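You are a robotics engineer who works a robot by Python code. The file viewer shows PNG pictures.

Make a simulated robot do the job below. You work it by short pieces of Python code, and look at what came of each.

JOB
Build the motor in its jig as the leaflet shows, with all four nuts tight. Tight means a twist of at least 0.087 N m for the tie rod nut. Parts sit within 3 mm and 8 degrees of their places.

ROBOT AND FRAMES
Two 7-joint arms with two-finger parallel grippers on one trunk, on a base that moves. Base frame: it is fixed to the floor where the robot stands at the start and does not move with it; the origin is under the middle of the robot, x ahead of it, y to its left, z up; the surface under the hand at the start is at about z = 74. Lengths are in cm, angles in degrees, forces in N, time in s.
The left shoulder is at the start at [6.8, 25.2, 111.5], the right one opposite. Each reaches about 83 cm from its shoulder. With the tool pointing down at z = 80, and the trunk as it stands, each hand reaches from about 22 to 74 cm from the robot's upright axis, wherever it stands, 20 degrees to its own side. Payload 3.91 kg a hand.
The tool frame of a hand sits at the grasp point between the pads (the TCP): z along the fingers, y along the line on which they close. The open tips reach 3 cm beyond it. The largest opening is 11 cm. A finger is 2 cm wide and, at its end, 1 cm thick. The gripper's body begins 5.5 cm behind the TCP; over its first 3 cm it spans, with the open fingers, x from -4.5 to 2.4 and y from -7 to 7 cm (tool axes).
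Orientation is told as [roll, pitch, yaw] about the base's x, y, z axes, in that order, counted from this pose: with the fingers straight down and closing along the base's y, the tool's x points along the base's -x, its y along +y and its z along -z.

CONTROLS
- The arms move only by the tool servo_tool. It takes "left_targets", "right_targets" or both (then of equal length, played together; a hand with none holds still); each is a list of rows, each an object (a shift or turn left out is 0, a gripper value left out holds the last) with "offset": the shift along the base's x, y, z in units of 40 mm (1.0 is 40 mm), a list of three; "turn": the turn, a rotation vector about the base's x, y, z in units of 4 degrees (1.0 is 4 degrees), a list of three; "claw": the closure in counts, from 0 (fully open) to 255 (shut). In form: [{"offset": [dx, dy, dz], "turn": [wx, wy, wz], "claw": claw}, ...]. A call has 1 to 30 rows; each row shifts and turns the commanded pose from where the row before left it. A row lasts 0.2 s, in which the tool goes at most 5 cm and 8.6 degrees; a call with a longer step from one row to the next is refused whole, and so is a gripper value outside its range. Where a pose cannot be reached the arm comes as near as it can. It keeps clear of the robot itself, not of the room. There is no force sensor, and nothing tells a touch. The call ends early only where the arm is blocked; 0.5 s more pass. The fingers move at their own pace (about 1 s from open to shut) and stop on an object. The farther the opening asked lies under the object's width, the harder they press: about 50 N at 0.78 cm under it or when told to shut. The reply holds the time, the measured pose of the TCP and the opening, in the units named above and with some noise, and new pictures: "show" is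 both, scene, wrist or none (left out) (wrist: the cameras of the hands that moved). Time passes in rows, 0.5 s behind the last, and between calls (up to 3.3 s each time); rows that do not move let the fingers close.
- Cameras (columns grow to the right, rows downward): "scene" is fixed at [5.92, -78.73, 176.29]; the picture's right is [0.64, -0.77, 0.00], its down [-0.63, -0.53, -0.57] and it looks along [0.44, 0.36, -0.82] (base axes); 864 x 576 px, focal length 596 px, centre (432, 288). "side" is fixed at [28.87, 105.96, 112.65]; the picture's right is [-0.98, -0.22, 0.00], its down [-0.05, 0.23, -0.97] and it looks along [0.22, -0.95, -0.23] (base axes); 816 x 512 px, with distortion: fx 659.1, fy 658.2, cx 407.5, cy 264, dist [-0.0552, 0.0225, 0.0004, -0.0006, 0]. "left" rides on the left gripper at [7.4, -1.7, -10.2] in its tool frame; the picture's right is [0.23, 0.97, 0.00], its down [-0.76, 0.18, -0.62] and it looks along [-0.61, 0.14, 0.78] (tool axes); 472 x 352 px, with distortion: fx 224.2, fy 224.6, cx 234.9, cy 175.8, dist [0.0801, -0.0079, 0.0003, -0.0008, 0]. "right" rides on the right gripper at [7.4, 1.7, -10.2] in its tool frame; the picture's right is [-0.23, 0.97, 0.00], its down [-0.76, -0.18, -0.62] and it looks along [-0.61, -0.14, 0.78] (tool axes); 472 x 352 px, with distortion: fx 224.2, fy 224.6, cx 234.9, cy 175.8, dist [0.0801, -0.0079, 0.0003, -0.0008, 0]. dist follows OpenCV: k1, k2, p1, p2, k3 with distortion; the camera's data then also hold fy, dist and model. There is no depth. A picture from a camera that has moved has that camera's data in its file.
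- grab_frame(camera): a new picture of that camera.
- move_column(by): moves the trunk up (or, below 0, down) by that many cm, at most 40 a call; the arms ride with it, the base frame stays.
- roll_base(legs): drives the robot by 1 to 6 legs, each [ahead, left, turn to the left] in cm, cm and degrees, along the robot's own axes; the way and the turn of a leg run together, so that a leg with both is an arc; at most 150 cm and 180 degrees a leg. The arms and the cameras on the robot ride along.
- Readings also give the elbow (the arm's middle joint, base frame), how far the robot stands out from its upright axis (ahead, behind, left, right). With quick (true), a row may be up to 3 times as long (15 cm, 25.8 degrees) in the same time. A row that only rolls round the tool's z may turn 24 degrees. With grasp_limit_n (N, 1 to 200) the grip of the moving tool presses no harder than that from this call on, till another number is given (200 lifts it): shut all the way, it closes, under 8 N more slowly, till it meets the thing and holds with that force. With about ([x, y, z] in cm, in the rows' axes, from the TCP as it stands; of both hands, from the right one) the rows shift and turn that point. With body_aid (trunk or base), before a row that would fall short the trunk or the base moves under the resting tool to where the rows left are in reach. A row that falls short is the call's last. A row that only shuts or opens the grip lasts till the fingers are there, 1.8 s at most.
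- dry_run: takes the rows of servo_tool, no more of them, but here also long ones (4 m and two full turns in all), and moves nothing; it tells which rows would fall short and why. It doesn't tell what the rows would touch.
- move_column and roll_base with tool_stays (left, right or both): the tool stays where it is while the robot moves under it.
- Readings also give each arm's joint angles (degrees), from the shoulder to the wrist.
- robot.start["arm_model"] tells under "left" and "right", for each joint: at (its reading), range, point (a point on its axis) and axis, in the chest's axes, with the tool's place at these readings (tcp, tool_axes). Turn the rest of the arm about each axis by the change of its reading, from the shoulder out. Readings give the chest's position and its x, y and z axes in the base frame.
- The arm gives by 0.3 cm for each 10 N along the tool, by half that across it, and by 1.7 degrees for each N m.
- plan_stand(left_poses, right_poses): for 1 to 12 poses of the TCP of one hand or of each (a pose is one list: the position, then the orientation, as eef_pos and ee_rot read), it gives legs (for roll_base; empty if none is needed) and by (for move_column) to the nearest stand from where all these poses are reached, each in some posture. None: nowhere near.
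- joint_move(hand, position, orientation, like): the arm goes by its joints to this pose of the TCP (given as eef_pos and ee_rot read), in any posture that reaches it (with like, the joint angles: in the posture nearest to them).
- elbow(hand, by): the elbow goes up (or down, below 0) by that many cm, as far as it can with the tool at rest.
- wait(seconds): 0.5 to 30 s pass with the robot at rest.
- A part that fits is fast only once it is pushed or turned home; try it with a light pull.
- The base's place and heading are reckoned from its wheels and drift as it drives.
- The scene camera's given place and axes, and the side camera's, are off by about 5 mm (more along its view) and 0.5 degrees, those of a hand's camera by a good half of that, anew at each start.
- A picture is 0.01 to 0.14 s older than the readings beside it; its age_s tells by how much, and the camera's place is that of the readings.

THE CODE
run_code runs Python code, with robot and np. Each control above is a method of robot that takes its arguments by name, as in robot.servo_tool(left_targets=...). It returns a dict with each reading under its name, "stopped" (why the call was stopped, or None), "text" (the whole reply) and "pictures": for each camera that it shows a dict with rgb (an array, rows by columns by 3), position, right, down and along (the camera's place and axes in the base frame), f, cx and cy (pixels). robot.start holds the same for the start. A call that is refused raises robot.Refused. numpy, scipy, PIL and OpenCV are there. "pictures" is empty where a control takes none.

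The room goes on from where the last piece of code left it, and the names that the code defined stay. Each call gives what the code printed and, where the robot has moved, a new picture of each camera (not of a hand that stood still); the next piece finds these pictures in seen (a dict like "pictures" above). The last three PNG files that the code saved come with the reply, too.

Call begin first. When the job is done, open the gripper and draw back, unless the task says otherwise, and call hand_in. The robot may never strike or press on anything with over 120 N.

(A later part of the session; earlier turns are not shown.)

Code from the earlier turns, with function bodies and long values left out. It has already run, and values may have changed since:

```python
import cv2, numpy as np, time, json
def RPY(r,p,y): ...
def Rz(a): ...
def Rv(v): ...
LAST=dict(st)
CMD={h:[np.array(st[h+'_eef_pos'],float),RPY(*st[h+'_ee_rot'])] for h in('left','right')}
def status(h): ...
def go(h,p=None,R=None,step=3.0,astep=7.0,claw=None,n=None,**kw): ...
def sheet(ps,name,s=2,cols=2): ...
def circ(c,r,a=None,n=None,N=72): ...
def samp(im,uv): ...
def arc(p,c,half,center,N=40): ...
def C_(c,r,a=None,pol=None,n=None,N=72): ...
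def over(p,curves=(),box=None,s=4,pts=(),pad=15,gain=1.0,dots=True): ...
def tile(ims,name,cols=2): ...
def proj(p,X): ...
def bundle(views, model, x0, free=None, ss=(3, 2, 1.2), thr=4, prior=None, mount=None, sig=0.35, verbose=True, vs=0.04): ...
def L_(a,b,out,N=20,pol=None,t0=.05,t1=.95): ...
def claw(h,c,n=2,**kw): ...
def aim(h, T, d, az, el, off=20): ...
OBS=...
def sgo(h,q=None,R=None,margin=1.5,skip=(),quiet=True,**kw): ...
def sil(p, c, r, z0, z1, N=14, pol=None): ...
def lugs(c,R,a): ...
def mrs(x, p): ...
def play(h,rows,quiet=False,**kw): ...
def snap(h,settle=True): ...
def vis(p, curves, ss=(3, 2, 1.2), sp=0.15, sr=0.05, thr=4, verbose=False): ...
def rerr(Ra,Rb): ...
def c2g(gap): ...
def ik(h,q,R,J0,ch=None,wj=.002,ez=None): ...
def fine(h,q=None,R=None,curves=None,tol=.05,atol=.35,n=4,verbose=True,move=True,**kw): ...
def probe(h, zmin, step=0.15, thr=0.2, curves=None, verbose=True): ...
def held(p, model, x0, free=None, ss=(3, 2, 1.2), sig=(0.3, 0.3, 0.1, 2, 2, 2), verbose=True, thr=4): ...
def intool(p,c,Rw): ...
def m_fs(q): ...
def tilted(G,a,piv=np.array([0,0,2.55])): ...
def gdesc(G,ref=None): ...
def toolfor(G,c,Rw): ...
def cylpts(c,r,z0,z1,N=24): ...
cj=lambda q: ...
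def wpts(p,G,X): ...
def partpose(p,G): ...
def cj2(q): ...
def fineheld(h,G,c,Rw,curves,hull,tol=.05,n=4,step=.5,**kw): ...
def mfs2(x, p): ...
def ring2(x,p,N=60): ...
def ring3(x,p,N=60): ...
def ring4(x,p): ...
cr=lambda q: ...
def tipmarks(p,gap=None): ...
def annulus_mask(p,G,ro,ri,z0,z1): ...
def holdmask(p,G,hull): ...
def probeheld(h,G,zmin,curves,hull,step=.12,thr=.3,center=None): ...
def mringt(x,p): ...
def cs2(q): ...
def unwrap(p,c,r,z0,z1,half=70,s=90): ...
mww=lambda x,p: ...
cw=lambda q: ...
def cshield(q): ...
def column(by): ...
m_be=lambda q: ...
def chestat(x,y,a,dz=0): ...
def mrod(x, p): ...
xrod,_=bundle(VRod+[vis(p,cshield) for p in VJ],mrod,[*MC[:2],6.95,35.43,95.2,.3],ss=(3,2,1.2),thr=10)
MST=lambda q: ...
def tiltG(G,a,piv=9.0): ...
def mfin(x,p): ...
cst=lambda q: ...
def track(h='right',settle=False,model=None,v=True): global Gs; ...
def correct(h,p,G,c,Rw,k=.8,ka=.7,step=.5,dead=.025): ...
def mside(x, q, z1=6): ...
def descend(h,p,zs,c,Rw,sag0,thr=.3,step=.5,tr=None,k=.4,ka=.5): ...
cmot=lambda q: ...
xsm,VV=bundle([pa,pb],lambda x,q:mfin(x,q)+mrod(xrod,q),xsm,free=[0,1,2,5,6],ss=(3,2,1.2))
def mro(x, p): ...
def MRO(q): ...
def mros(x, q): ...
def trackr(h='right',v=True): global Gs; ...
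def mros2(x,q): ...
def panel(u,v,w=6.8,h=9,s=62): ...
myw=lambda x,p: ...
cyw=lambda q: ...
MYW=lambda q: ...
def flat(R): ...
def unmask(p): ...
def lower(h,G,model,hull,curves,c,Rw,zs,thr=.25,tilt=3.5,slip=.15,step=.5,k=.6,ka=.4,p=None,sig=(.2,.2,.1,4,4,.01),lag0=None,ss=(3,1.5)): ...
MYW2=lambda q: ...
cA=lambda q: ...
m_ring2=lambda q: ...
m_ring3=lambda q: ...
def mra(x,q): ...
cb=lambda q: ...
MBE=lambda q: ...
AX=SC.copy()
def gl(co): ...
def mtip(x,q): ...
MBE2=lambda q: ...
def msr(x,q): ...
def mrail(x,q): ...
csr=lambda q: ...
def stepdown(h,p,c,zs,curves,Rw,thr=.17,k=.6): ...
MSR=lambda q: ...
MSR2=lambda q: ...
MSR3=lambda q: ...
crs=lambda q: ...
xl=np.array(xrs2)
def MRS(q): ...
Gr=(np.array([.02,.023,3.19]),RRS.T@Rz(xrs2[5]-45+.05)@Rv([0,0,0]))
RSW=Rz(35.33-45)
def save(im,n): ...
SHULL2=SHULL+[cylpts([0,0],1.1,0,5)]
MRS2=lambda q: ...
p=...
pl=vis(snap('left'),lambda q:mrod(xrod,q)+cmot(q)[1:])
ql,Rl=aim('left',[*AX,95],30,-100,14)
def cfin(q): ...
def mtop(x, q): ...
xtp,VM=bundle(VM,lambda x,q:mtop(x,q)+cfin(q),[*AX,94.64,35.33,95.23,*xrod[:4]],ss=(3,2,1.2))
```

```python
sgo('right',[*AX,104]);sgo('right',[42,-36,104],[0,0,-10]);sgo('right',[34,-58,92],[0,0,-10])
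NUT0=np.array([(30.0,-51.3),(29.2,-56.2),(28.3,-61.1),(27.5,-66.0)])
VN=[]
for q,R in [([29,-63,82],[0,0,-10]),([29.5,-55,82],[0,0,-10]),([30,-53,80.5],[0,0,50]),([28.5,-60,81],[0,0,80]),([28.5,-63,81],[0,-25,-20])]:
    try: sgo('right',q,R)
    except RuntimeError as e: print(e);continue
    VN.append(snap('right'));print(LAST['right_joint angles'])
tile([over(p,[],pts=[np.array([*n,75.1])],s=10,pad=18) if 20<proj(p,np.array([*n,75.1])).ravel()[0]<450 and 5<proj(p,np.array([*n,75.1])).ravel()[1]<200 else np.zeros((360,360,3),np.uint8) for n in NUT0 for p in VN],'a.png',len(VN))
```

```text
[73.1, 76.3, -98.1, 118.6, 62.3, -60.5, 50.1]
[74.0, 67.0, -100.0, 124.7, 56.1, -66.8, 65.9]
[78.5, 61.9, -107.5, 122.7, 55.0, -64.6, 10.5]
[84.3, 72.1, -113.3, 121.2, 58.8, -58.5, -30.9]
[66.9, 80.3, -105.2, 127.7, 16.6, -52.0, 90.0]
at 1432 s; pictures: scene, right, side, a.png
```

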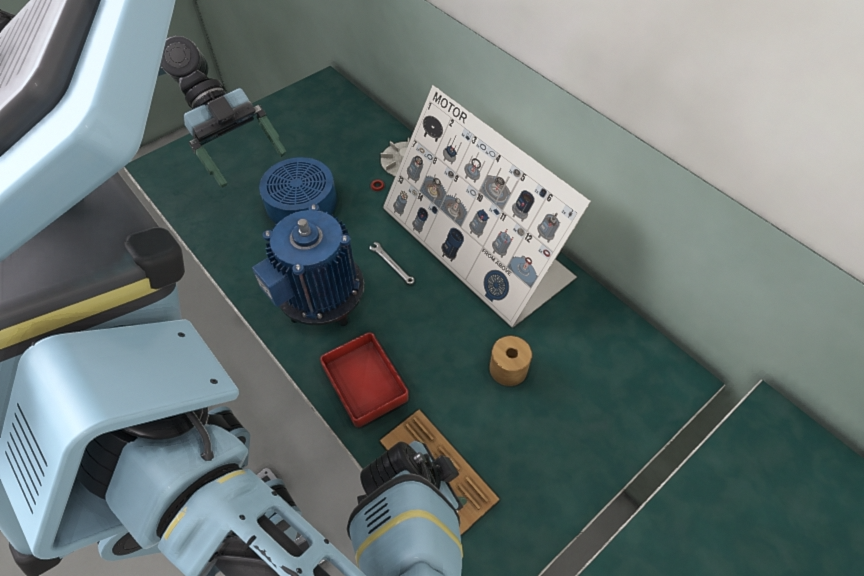

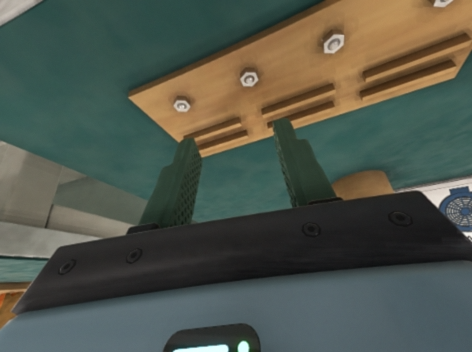

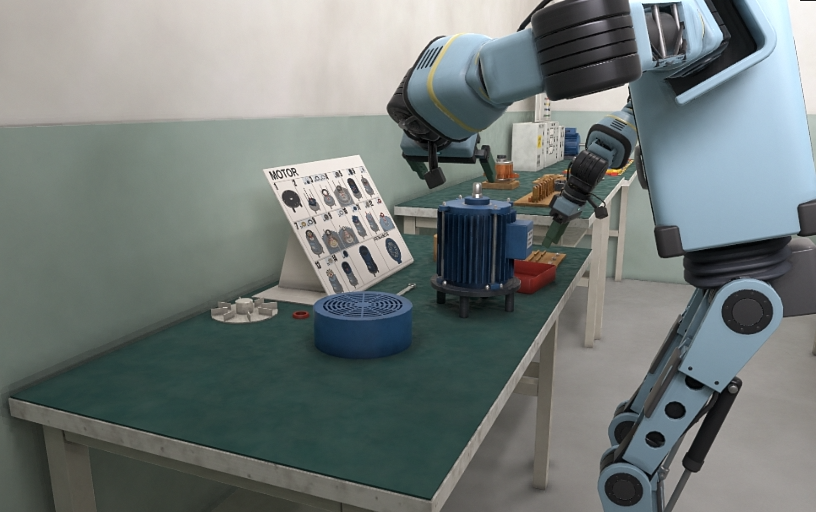

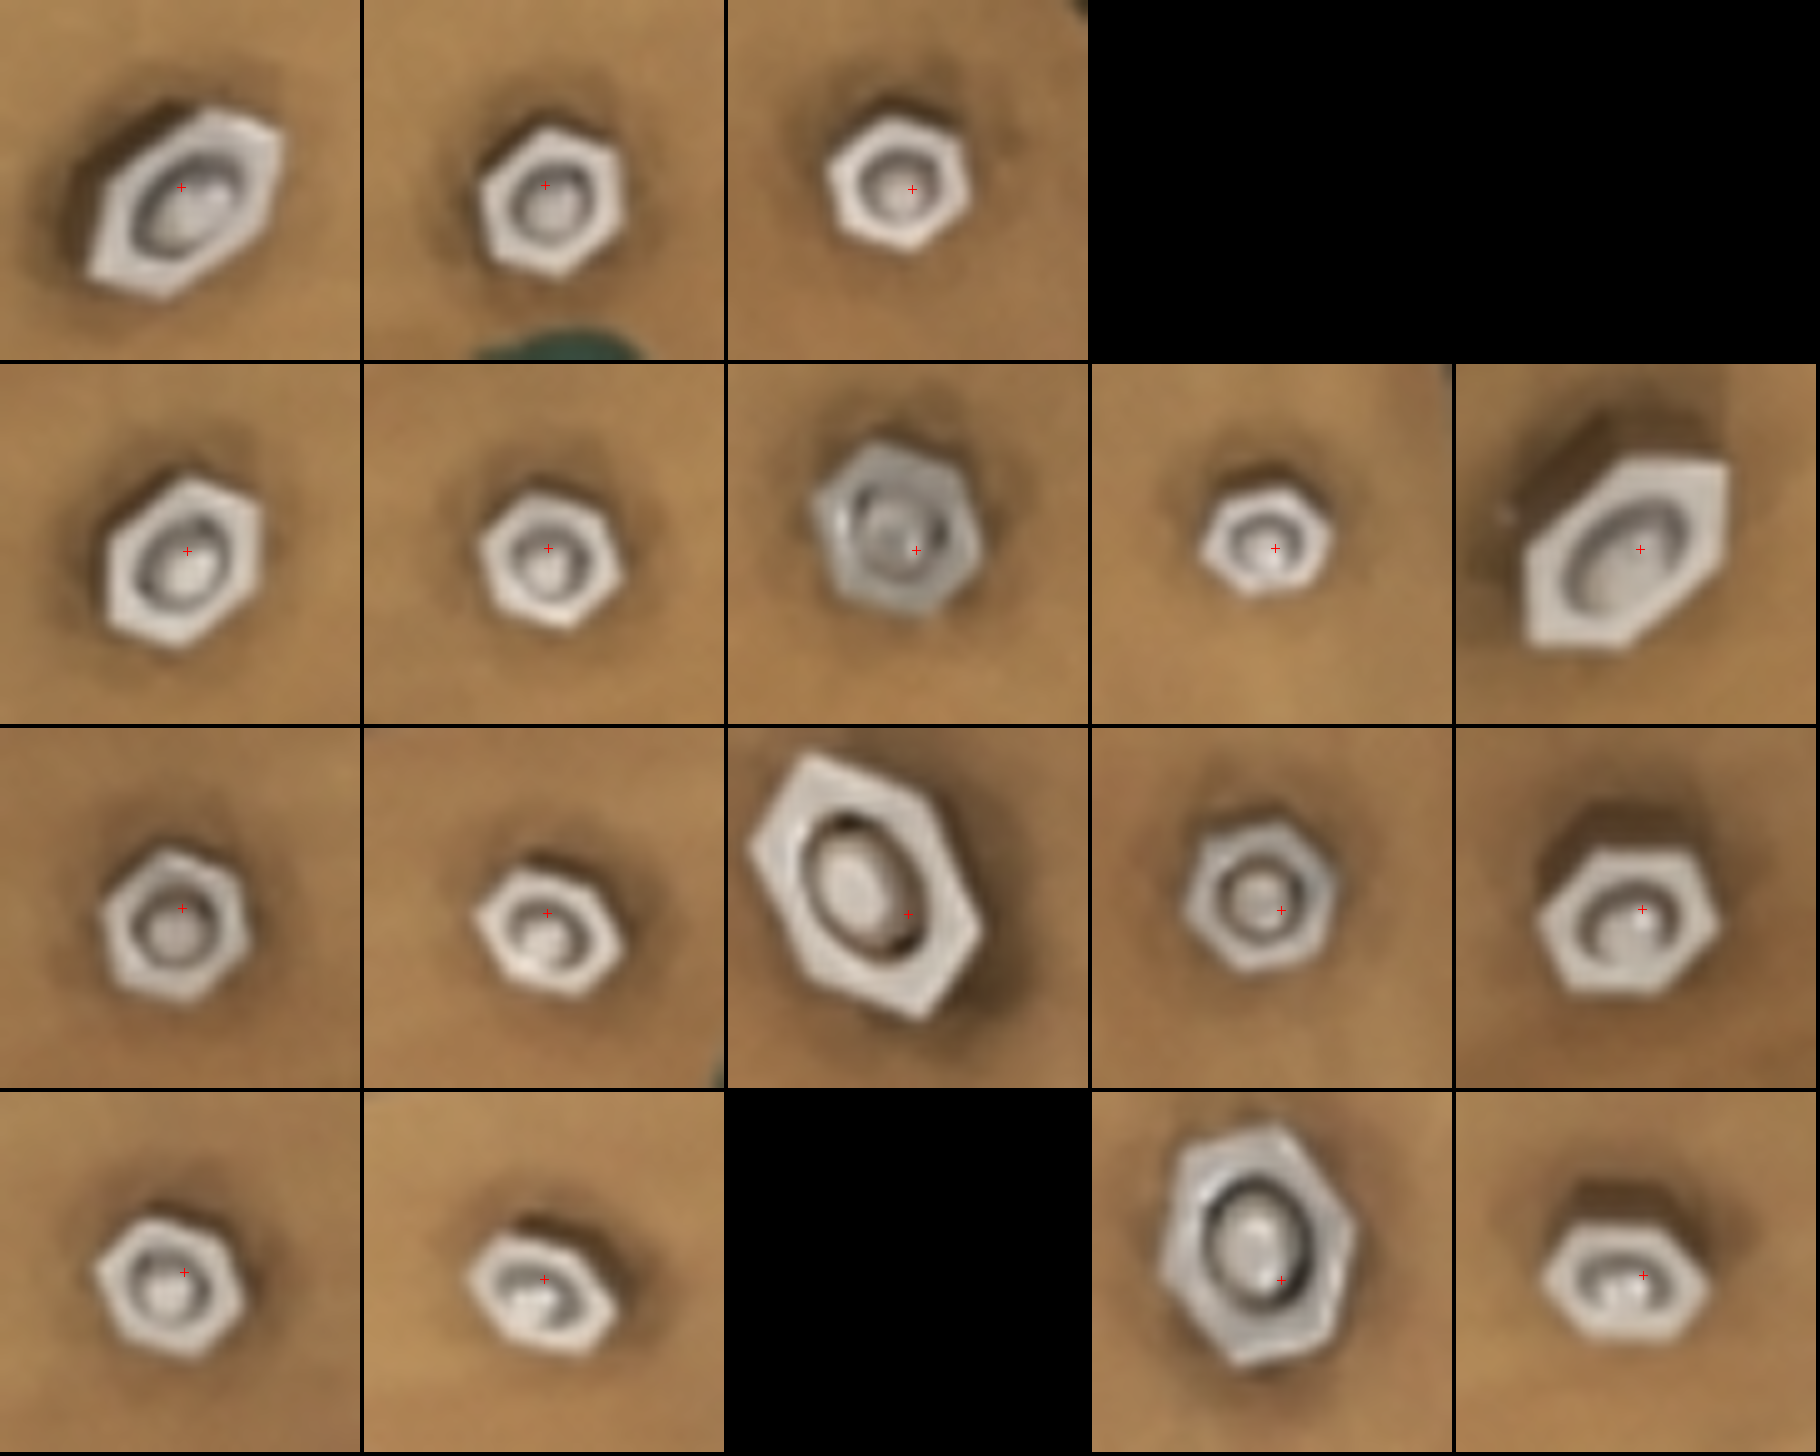

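```python
def hexe(c,a,h=.5,pol=None,N=6,Rp=None):
    o=[];Rp=np.eye(3) if Rp is None else Rp
    for k in range(6):
        t=np.radians(a+60*k);u=Rp@[np.cos(t),np.sin(t),0];v=Rp@[-np.sin(t),np.cos(t),0];m=np.array(c,float)+h*u
        o.append(L_(m-.577*h*v,m+.577*h*v,u,N,pol=pol,t0=.15,t1=.85))
    return o
NP=-np.array([.15,.4,.9])
def mnuts(x,q): return sum([hexe([x[2+3*i],x[3+3*i],x[0]],x[4+3*i],x[1],NP) for i in range(4)],[])
def hexscore(views,c,a,h=.5,pol=NP):
    s=0
    for p in views:
        im=p['rgb'].astype(np.float32)
        for X,Xo,_ in hexe(c,a,h):
            n=(Xo-X)/.05;ui=proj(p,X-.07*n).reshape(-1,1,2);uo=proj(p,X+.07*n).reshape(-1,1,2)
            if ui.min()<2 or ui[...,0].max()>469 or ui[...,1].max()>220: continue
            s+=((samp(im,uo)-samp(im,ui))@pol).sum()
    return s
x0=[75.2,.5]
for n in NUT0:
    b=max((hexscore(VN[:2],[n[0]+dx,n[1]+dy,75.2],a),dx,dy,a) for dx in(-.1,0,.1) for dy in(-.2,-.1,0,.1) for a in range(0,60,6))
    x0+=[n[0]+b[1],n[1]+b[2],b[3]]
xn,VN2=bundle(VN,mnuts,x0,ss=(2.5,1.5,1.2))
NUT=xn[2:].reshape(4,3).copy();ZN=xn[0]
tile([over(p,mnuts(xn,p)[6*i:6*i+6],s=12,pad=8) for i,j in((0,1),(1,1),(2,0),(3,0)) for p in [VN2[j]]],'a.png',4)
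```

```text
fit [75.07, 0.516, 30.108, -51.312, 20.119, 29.255, -56.277, 19.936, 28.407, -61.238, 20.607, 27.558, -66.196, 19.664] 
 sd [0.052, 0.002, 0.03, 0.03, 0.954, 0.028, 0.02, 0.822, 0.026, 0.02, 0.767, 0.024, 0.029, 0.916] n [144, 144, 107, 143, 118] mad px 0.103 view corr [0.045, 0.04, 0.025, 0.01, 0.006, 0.016]
at 1432 s; pictures: a.png
```

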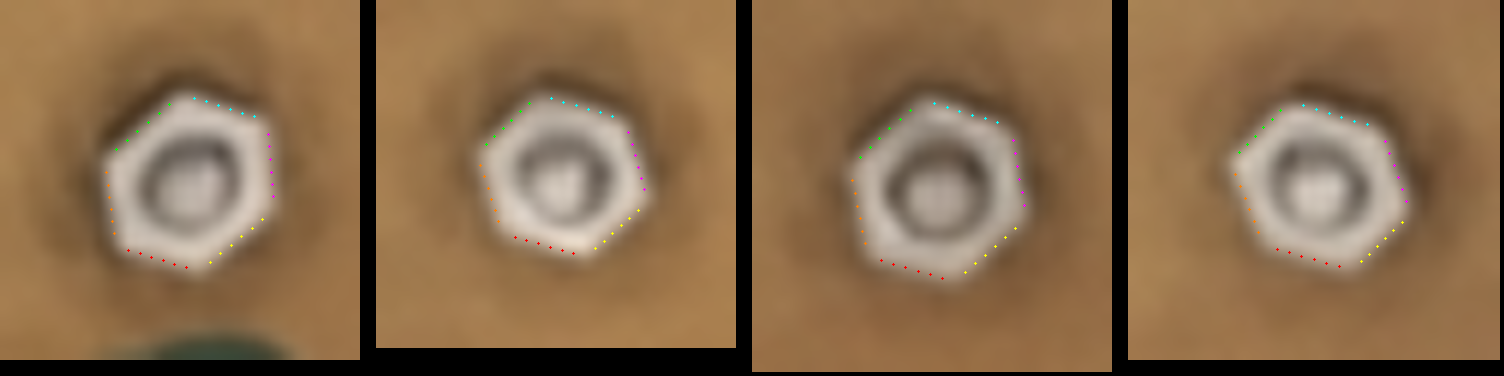

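```python
x0=xn.copy();x0[0]=75.16
xn,VN2=bundle(VN,mnuts,x0,free=list(range(1,14)),ss=(1.5,1.2));NUT=xn[2:].reshape(4,3).copy();ZN=75.16
left_nuts=[0,1,2,3]
cn=lambda q:sum([hexe([*NUT[i,:2],ZN],20.3,.51,NP) for i in left_nuts],[])
RN=RPY(0,0,-9.7)
MNUT=lambda q:hexe([0,0,0],30,.51,None,N=8)
def picknut(i,zb=None):
    claw('right',c2g(1.9),grasp_limit_n=200)
    sgo('right',[*NUT[i,:2],81],RN)
    p=fine('right',[*NUT[i,:2],78.8],RN,curves=cn,step=.7,tol=.04,n=3)
    if zb is None:
        p,hit=stepdown('right',p,NUT[i],[78.3,78.0,77.85,77.72,77.6,77.5,77.4],cn,RN,thr=.15);zb=p['T'][2];print('board at TCP z',zb)
        go('right',CMD['right'][0]+[0,0,.55],quiet=True);p=vis(snap('right'),cn,sp=.1)
    p,hit=stepdown('right',p,NUT[i],[zb+.35,zb+.12],cn,RN,thr=.2)
    G0=intool(p,[*NUT[i,:2],ZN],Rz(-9.7));print(claw('right',255,n=3,grasp_limit_n=18))
    left_nuts.remove(i)
    go('right',CMD['right'][0]+[0,0,.9],step=.15,quiet=True);go('right',CMD['right'][0]+[0,0,3],step=1,quiet=True)
    p=snap('right');gdesc(G0)
    return p,G0,zb
p,G0,ZB=picknut(0)
tile([over(p,[wpts(p,G0,c[0]) for c in MNUT(p)],s=16,pad=22)],'a.png',1)
```

```text
fit [75.16, 0.513, 30.069, -51.351, 20.048, 29.22, -56.291, 19.957, 28.377, -61.227, 20.646, 27.532, -66.16, 19.766] 
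 sd [0.001, 0.02, 0.02, 0.949, 0.02, 0.018, 0.818, 0.019, 0.018, 0.77, 0.019, 0.02, 0.921] n [144, 144, 107, 143, 118] mad px 0.107 view corr [0.046, 0.044, 0.03, 0.01, 0.006, 0.017]
fine right [ 30.07 -51.35  78.8 ] err [-0.016, 0.059, 0.029] [-0.11  0.09 -0.  ] it 3 mad 0.12 n 144 [72.5, 58.8, -103.0, 121.4, 51.9, -66.7, 72.5] [15.36, -74.42, 111.91]
z 78.32 off [-0.06  0.03] [-0.03  0.09  0.05] lag [-0.04  0.03  0.03]
z 77.94 off [ 0.01 -0.04] [-0.11  0.11  0.04] lag [-0.01 -0.03 -0.03]
z 77.84 off [-0.05  0.04] [-0.11  0.14  0.02] lag [-0.07  0.03 -0.04]
z 77.75 off [0.09 0.03] [-0.08  0.14  0.01] lag [ 0.03  0.04 -0.  ]
z 77.63 off [ 0.01 -0.03] [-0.1   0.14  0.06] lag [ 0.01 -0.01  0.03]
z 77.62 off [ 0.03 -0.  ] [-0.03  0.04  0.08] lag [0.03 0.   0.15]
z 77.62 off [0.03 0.  ] [-0.03  0.06  0.07] lag [0.05 0.01 0.37]
CONTACT
board at TCP z 77.6214570645143
z 77.92 off [ 0.05 -0.09] [-0.11  0.13 -0.  ] lag [ 0.05 -0.1  -0.09]
z 77.83 off [-0.02 -0.01] [-0.09  0.09  0.02] lag [ 0.01 -0.07 -0.  ]
0.93
  t [-0.023, 0.02, 2.667] axis in tool [0.07, -0.11] lug az -179.98
at 1455 s; pictures: scene, right, side, a.png
```

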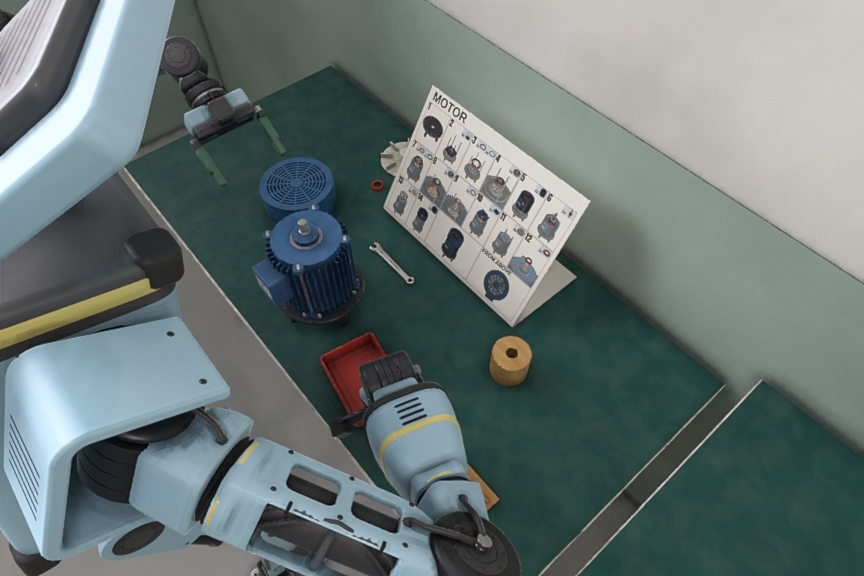

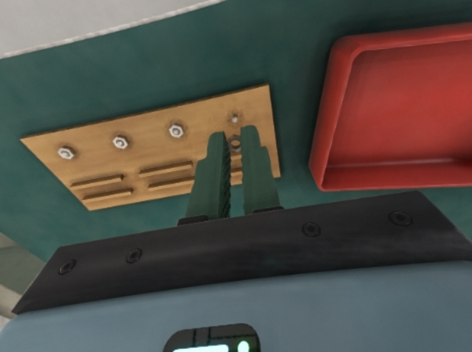

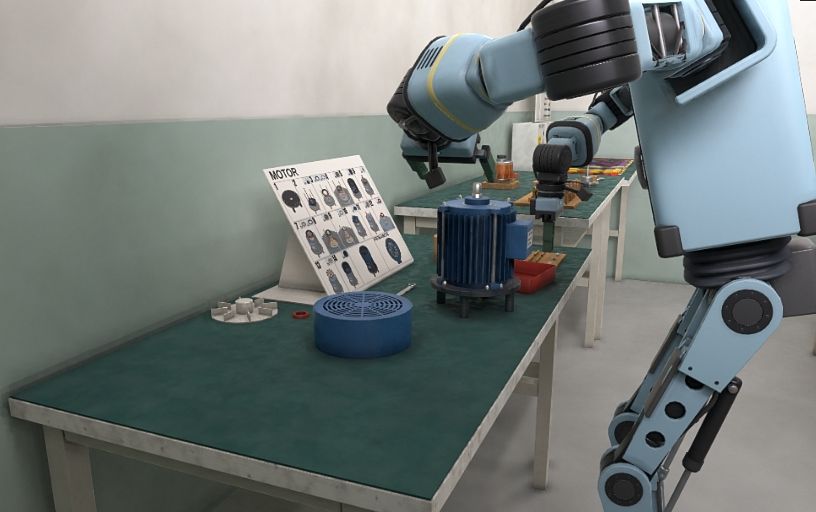

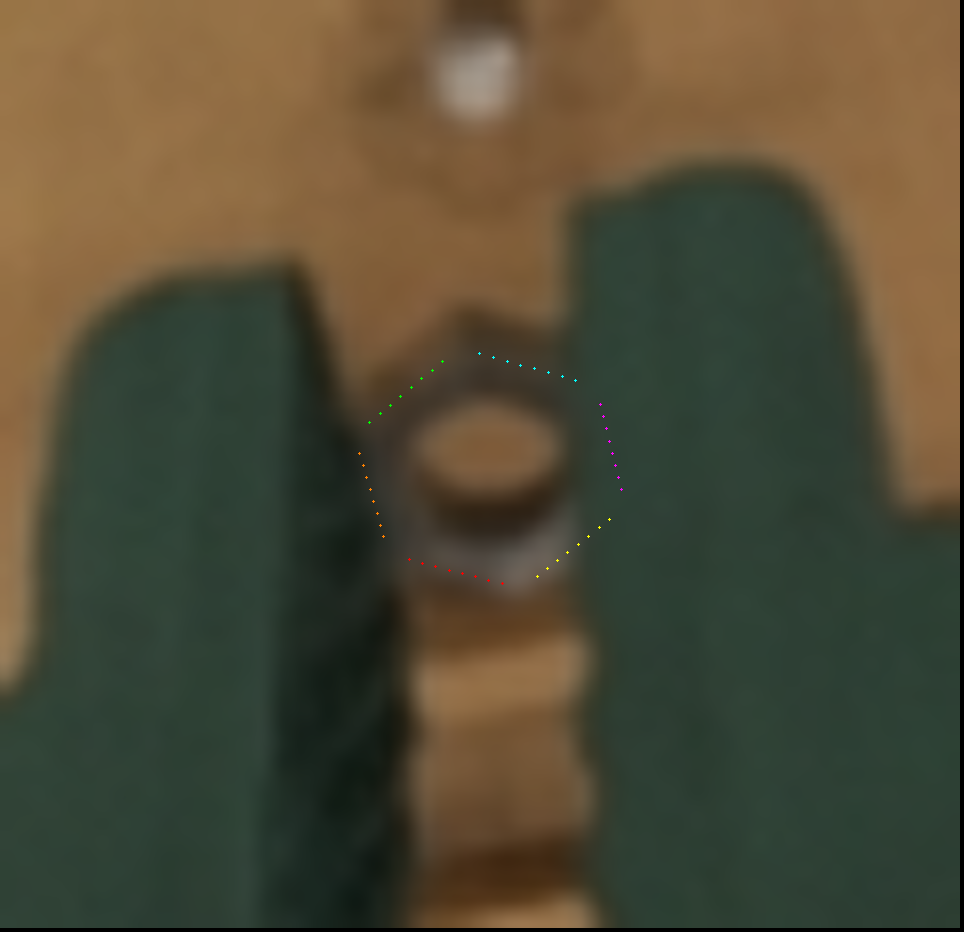

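```python
import inspect
status('right');status('left')
```

```text
right pos [ 29.85 -51.18  81.79] rpy [-0.1  0.1 -9.7] gap 0.93 err [-0.19  0.11  0.06] [-0.08  0.12  0.11] J [74.2, 61.1, -100.6, 125.7, 54.5, -70.3, 72.2] t 1455.1
left pos [ 45.73  -2.43 102.67] rpy [  0.  -55.9 -99.9] gap 10.99 err [-0.06  0.08  0.08] [ 0.1  -0.02  0.21] J [72.9, 78.2, -72.0, 118.6, 131.2, -52.1, -72.7] t 1455.1
at 1455 s; pictures: none, as the robot has not moved
```

```python
ROD=lugs([43.472,-18.602,95.2],6.96,35.32);print(np.round(ROD,2))
LAND={'motor':lambda q: mtop(xtp,q)+cfin(q)}
ctop=lambda q: mtop(xtp,q)+cfin(q)
def spin(h,ang,step=12,dz=0,quiet=True,**kw):
    # ang>0: yaw grows (anticlockwise from above)
    n=int(np.ceil(abs(ang)/step));ax=-CMD[h][1][:,2]
    if dz: assert step<=8.5
    rows=[{'turn':(ax*ang/n/4).tolist(),**({'offset':[0,0,dz/n/4]} if dz else {})} for i in range(n)]
    return play(h,rows,quiet=quiet,**kw)
sgo('right',[32,-48,104],RN)
sgo('right',[*ROD[3][:2],103],RN)
sgo('right',[*ROD[3][:2],100.3],RN,skip=('rods','motor'))
status('right')
p=snap('right');pl=snap('left')
sheet([p,pl],'a.png')
hx=[c[0] for c in hexe([0,0,0],0)]
tile([over(p,ctop(p),s=3),over(pl,ctop(pl),s=6)],'b.png',1)
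```

```text
[[ 49.15 -14.58  95.2 ]
 [ 39.45 -12.92  95.2 ]
 [ 37.79 -22.63  95.2 ]
 [ 47.5  -24.28  95.2 ]]
right pos [ 47.23 -24.21 100.18] rpy [-0.1  0.1 -9.7] gap 0.93 err [-0.26  0.07 -0.12] [-0.08  0.12  0.11] J [98.3, 8.8, -88.9, 93.4, 83.8, -90.7, 84.3] t 1460.3
at 1461 s; pictures: scene, right, side, a.png, b.png
```

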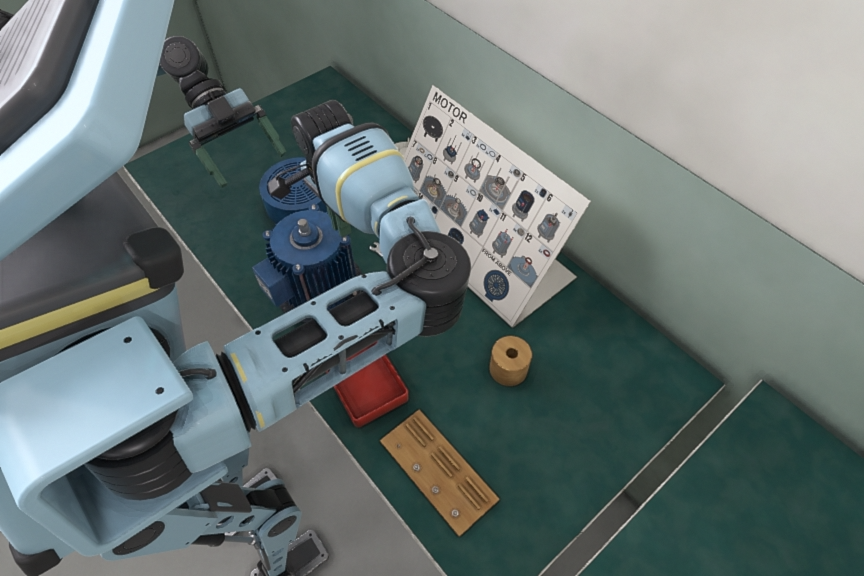

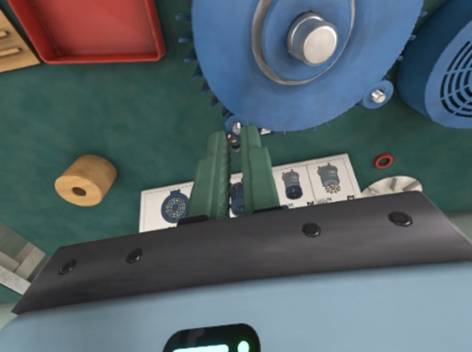

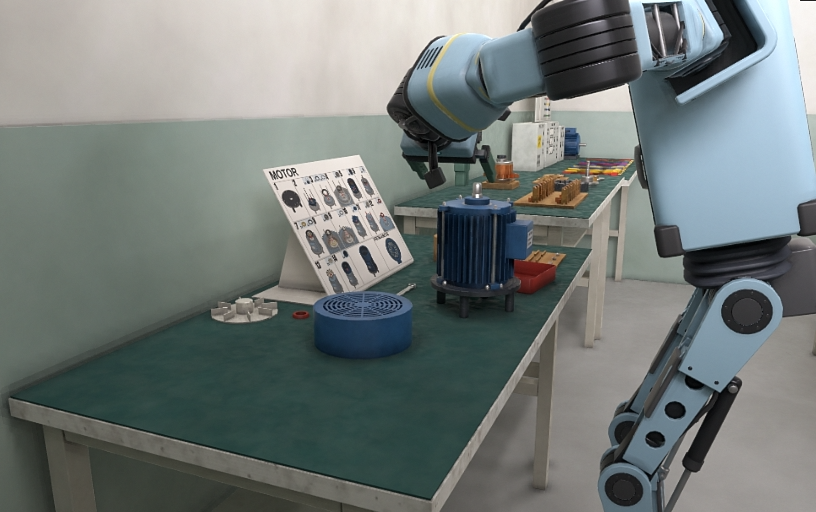

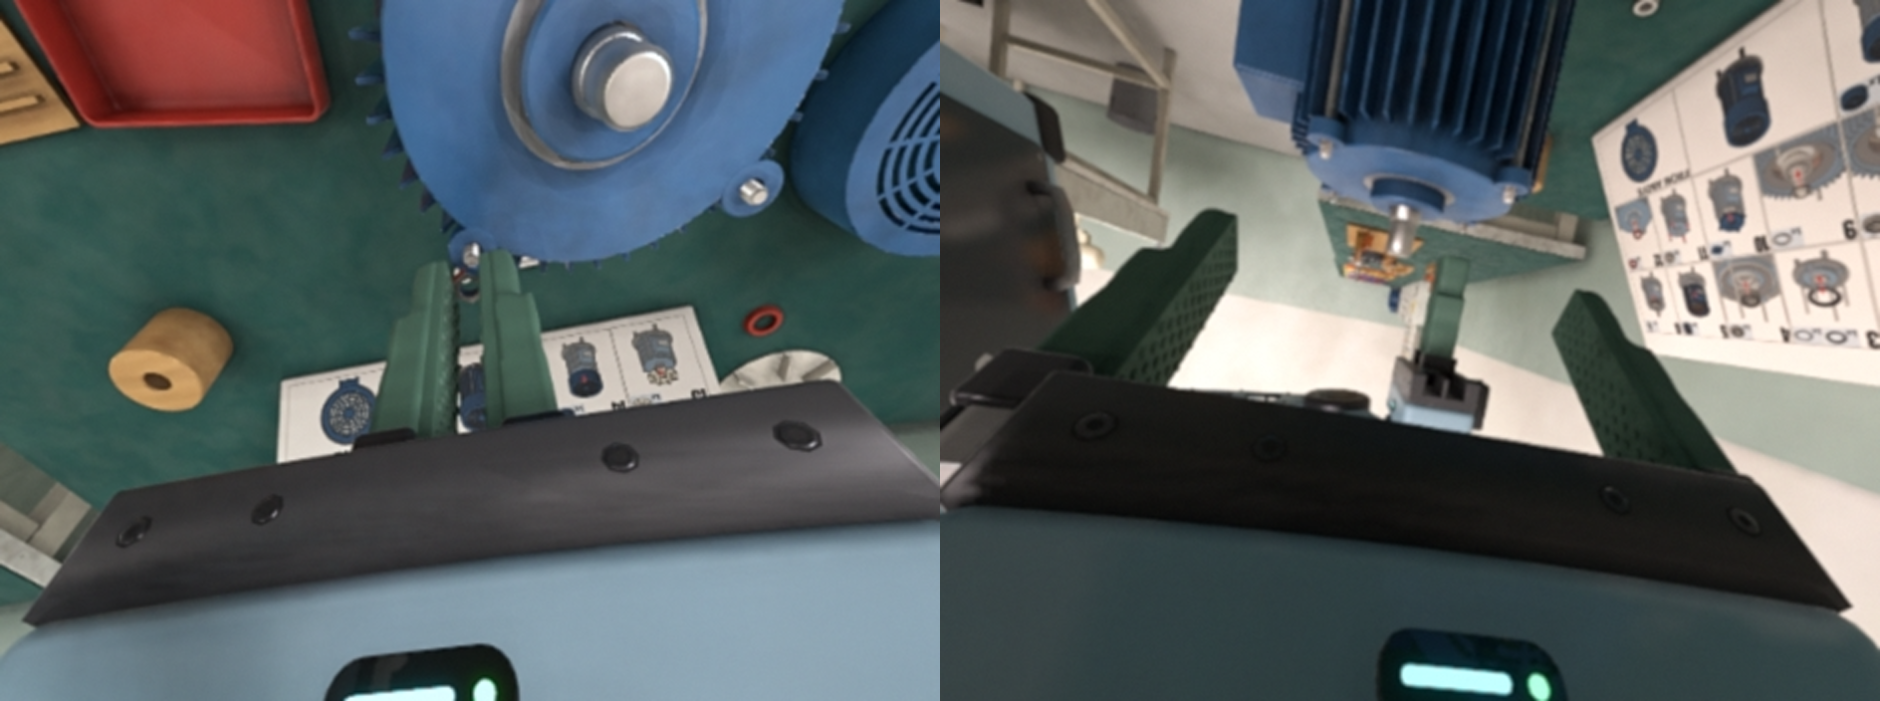

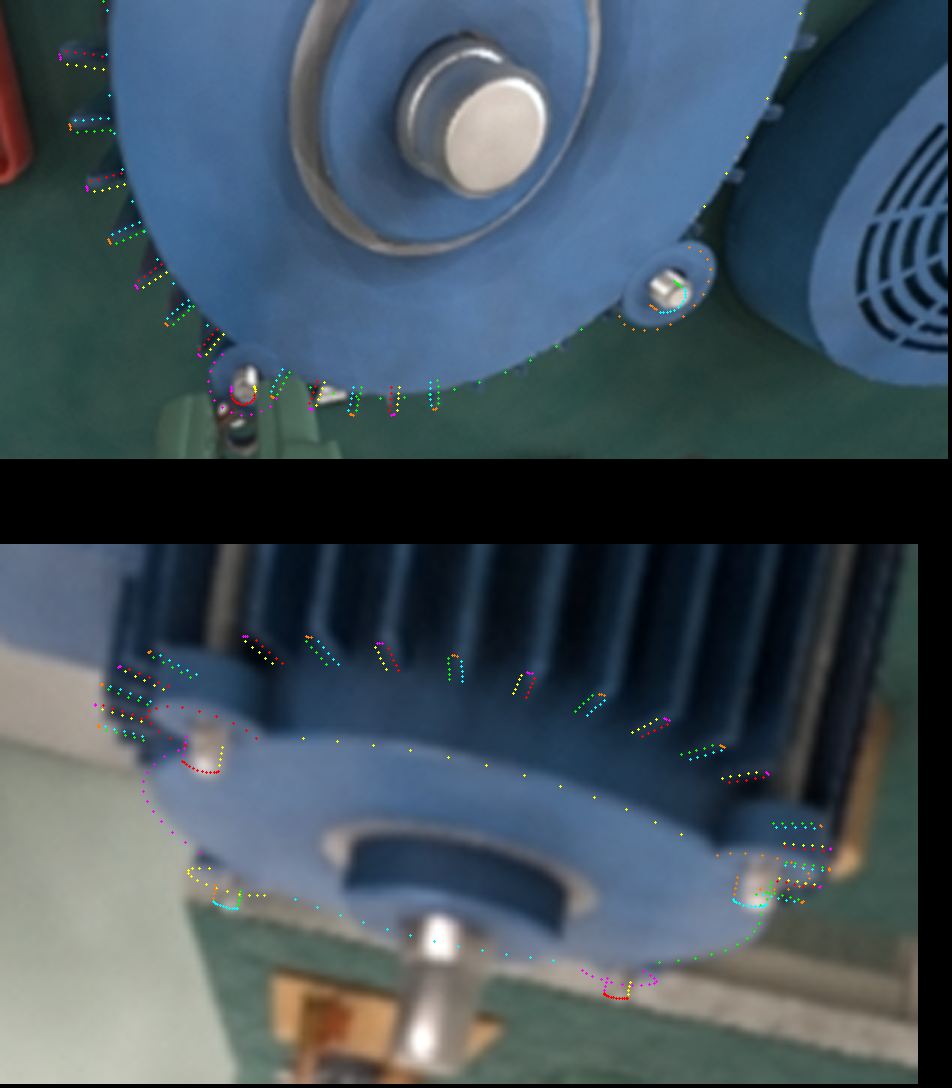

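```python
p=fine('right',[*ROD[3][:2],99.3],RN,curves=ctop,step=.7,tol=.04,n=3)
V=[snap('right')]
for i in range(4):
    r=spin('right',60,step=20);q=snap('right');V.append(q)
    print(np.round(q['T'],2),np.round(q['T']-CMD['right'][0],2),rerr(q['R'],CMD['right'][1]),q['J'])
c=ROD[3]
tile([over(q,[circ(c,.3),circ([*c[:2],94.63],.95)],s=10,pad=20) for q in V],'a.png',3)
```

```text
fine right [ 47.5  -24.28  99.3 ] err [0.016, -0.02, -0.021] [-0.1   0.12 -0.02] it 1 mad 0.30 n 137 [97.4, 8.6, -89.4, 92.7, 82.9, -90.0, 83.7] [36.22, -53.01, 118.62]
[ 47.48 -24.31  99.32] [-0.04 -0.01  0.04] [-0.06  0.05  0.02] [99.4, 8.6, -91.7, 92.7, 84.7, -87.8, 24.0]
[ 47.58 -24.42  99.32] [ 0.07 -0.12  0.04] [-0.11  0.01 -0.11] [100.1, 8.6, -92.8, 92.5, 85.5, -86.9, -36.1]
[ 47.62 -24.41  99.28] [ 0.11 -0.11  0.  ] [-0.08 -0.07  0.04] [100.9, 8.6, -93.7, 92.6, 86.1, -86.0, -96.0]
[ 47.62 -24.36  99.31] [ 0.11 -0.06  0.03] [-0.11 -0.14 -0.06] [101.9, 8.6, -95.1, 92.7, 87.0, -84.7, -155.9]
at 1470 s; pictures: scene, right, side, a.png
```

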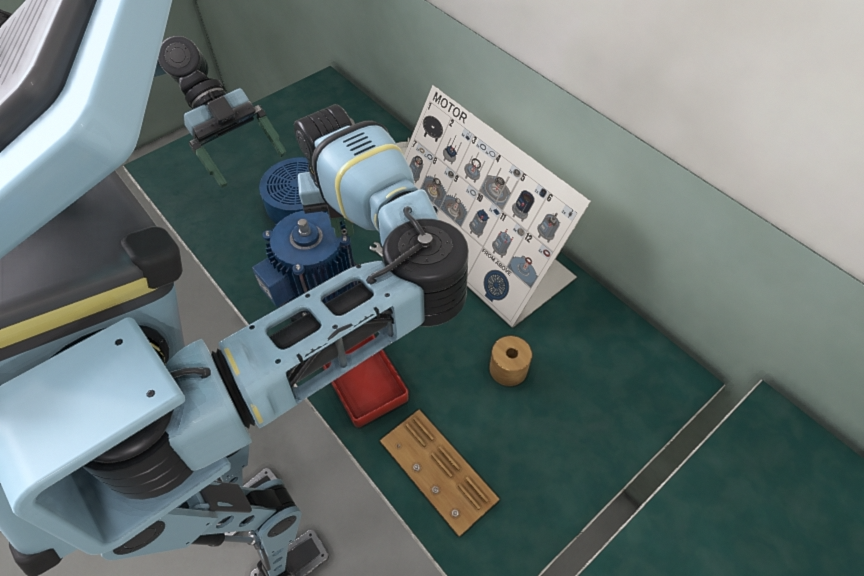

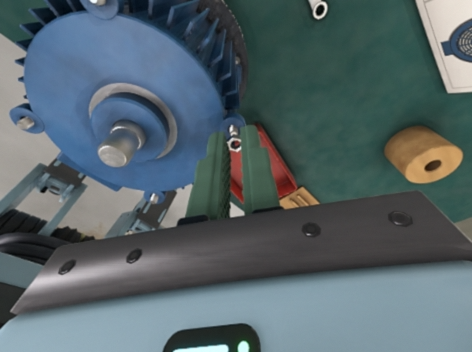

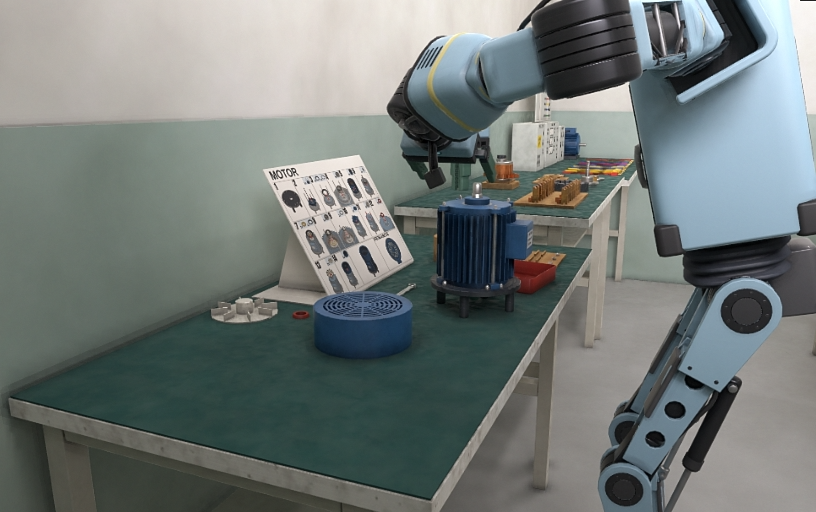

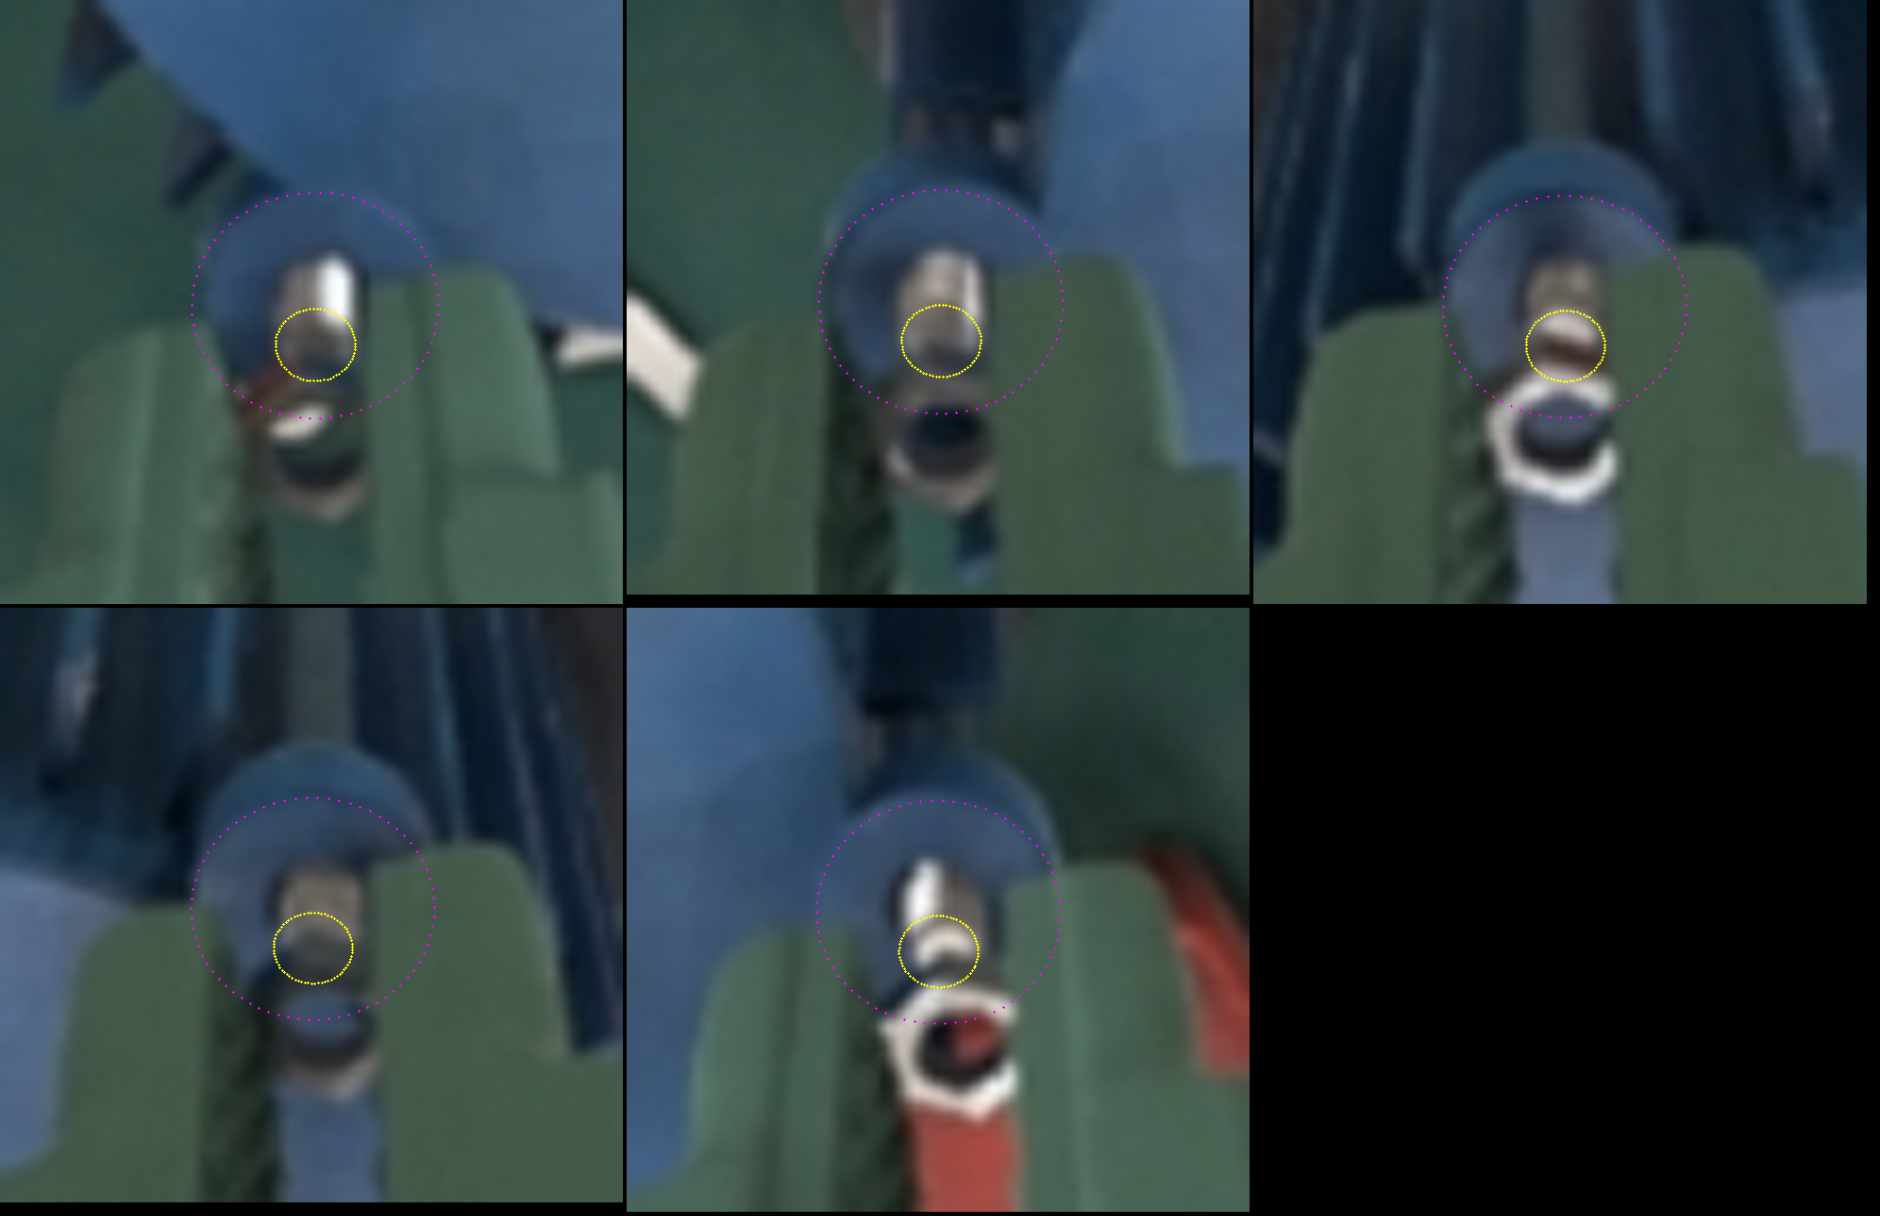

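```python
x_,Vc=bundle(V,lambda x,q: mtop(x,q)+cfin(q),xtp,free=[4,5,6,7,8],ss=(2,1.2))
print(np.round(lugs([x_[5],x_[6],x_[4]],x_[7],x_[8]),3))
for q in Vc: print(np.round(q['T'],2))
def NR(y): return RPY(0,0,y)
yaw=230.3
p=fine('right',[*ROD[3][:2],98.9],NR(yaw),curves=ctop,step=.4,tol=.035,n=4)
def nutov(q,G=None,c=None,s=12,pad=16):
    G=G or G0;pc,pR=partpose(q,G);cs=[h[0] for h in hexe(pc,20.3+9.7,Rp=pR)]
    return over(q,[np.vstack(cs)]+([circ(c,.3)] if c is not None else []),s=s,pad=pad)
tile([nutov(p,c=ROD[3])],'a.png',1)
```

```text
fit [43.463, -18.529, 94.623, 35.195, 95.17, 43.472, -18.583, 6.967, 35.301] 
 sd [0.01, 0.005, 0.005, 0.004, 0.037] n [145, 229, 154, 170, 239] mad px 0.3 view corr [0.045, 0.039, 0.028, 0.007, 0.007, 0.026]
[[ 49.16 -14.56  95.17]
 [ 39.45 -12.9   95.17]
 [ 37.79 -22.61  95.17]
 [ 47.5  -24.27  95.17]]
[ 47.51 -24.3   99.28]
[ 47.53 -24.23  99.32]
[ 47.57 -24.32  99.39]
[ 47.57 -24.3   99.32]
[ 47.55 -24.34  99.32]
fine right [ 47.5  -24.28  98.9 ] err [-0.003, 0.025, 0.015] [-0.04 -0.19 -0.04] it 1 mad 0.25 n 231 [101.5, 8.4, -95.3, 92.6, 86.6, -84.4, -155.7] [36.39, -52.95, 121.26]
at 1472 s; pictures: scene, right, side, a.png
```

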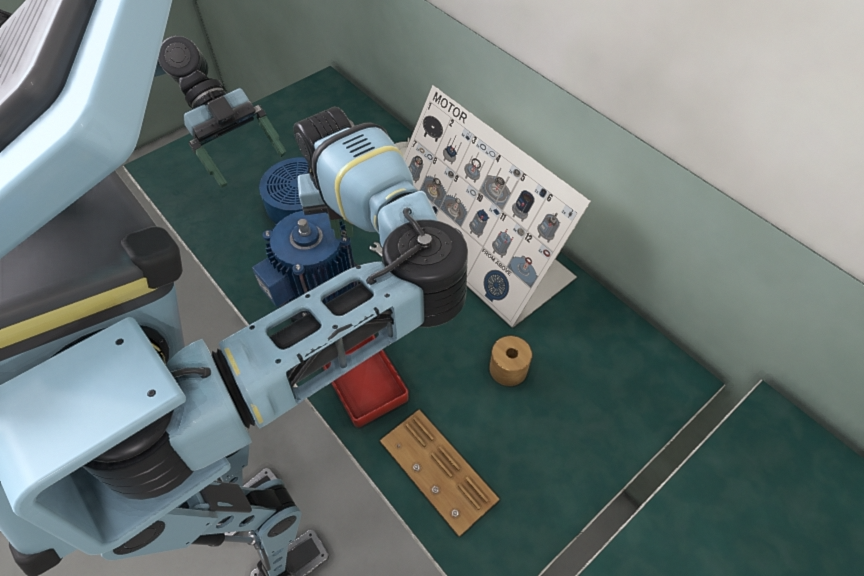

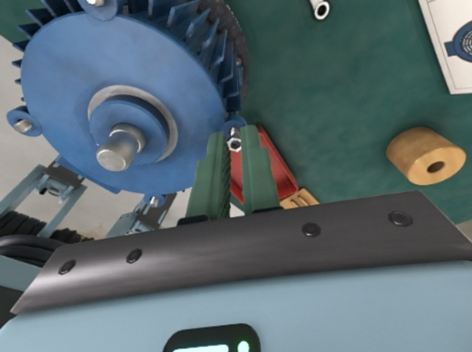

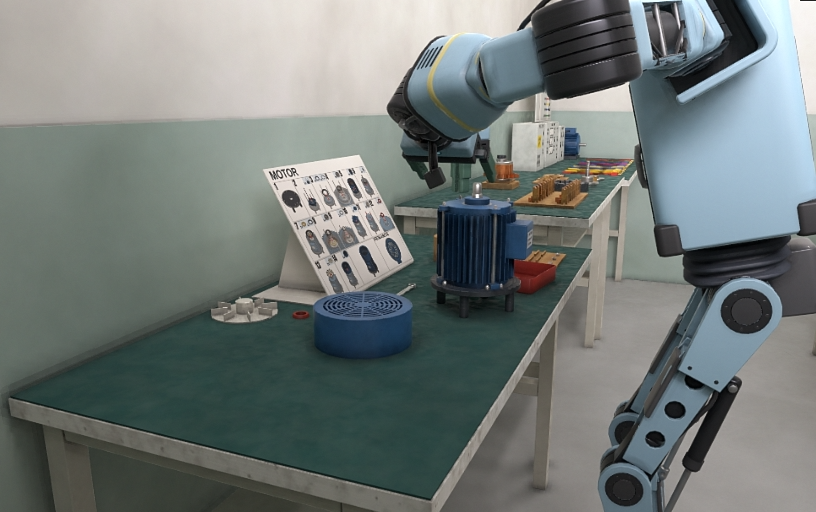

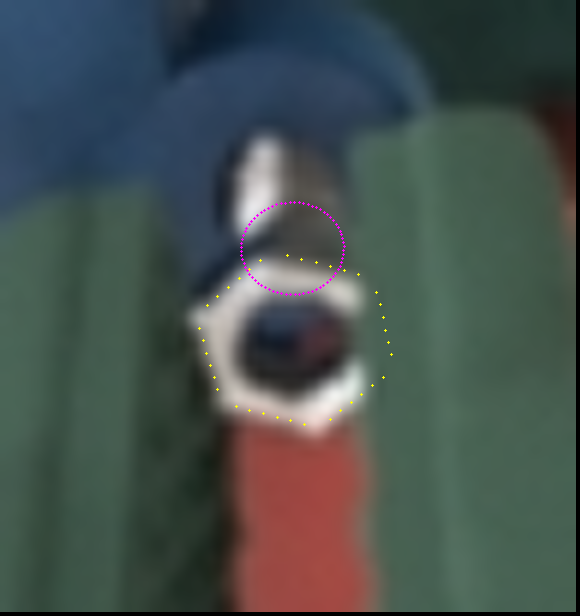

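```python
xtp[4:9]=x_[4:9];ROD=lugs([xtp[5],xtp[6],95.2],xtp[7],xtp[8])
ims=[]
for z in [98.6,98.45,98.35,98.25,98.15,98.05]:
    p,hit=stepdown('right',p,ROD[3],[z],ctop,NR(yaw),thr=.15);ims.append(nutov(p,c=ROD[3],s=10))
    lag=(p['T']-CMD['right'][0])[2]
    if hit or lag>.2: break
tile(ims,'a.png',3)
```

```text
z 98.57 off [-0.    0.02] [-0.08 -0.2  -0.1 ] lag [ 0.    0.01 -0.03]
z 98.46 off [-0.01  0.02] [-0.08 -0.22 -0.1 ] lag [-0.    0.03 -0.02]
z 98.35 off [-0.01  0.03] [-0.07 -0.21 -0.1 ] lag [-0.01  0.05 -0.02]
z 98.25 off [-0.01  0.03] [-0.07 -0.19 -0.1 ] lag [-0.01  0.06 -0.02]
z 98.17 off [-0.02  0.03] [-0.07 -0.16 -0.11] lag [-0.02  0.08  0.  ]
z 98.17 off [-0.02  0.03] [-0.08 -0.19 -0.11] lag [-0.03  0.09  0.13]
at 1478 s; pictures: scene, right, side, a.png
```

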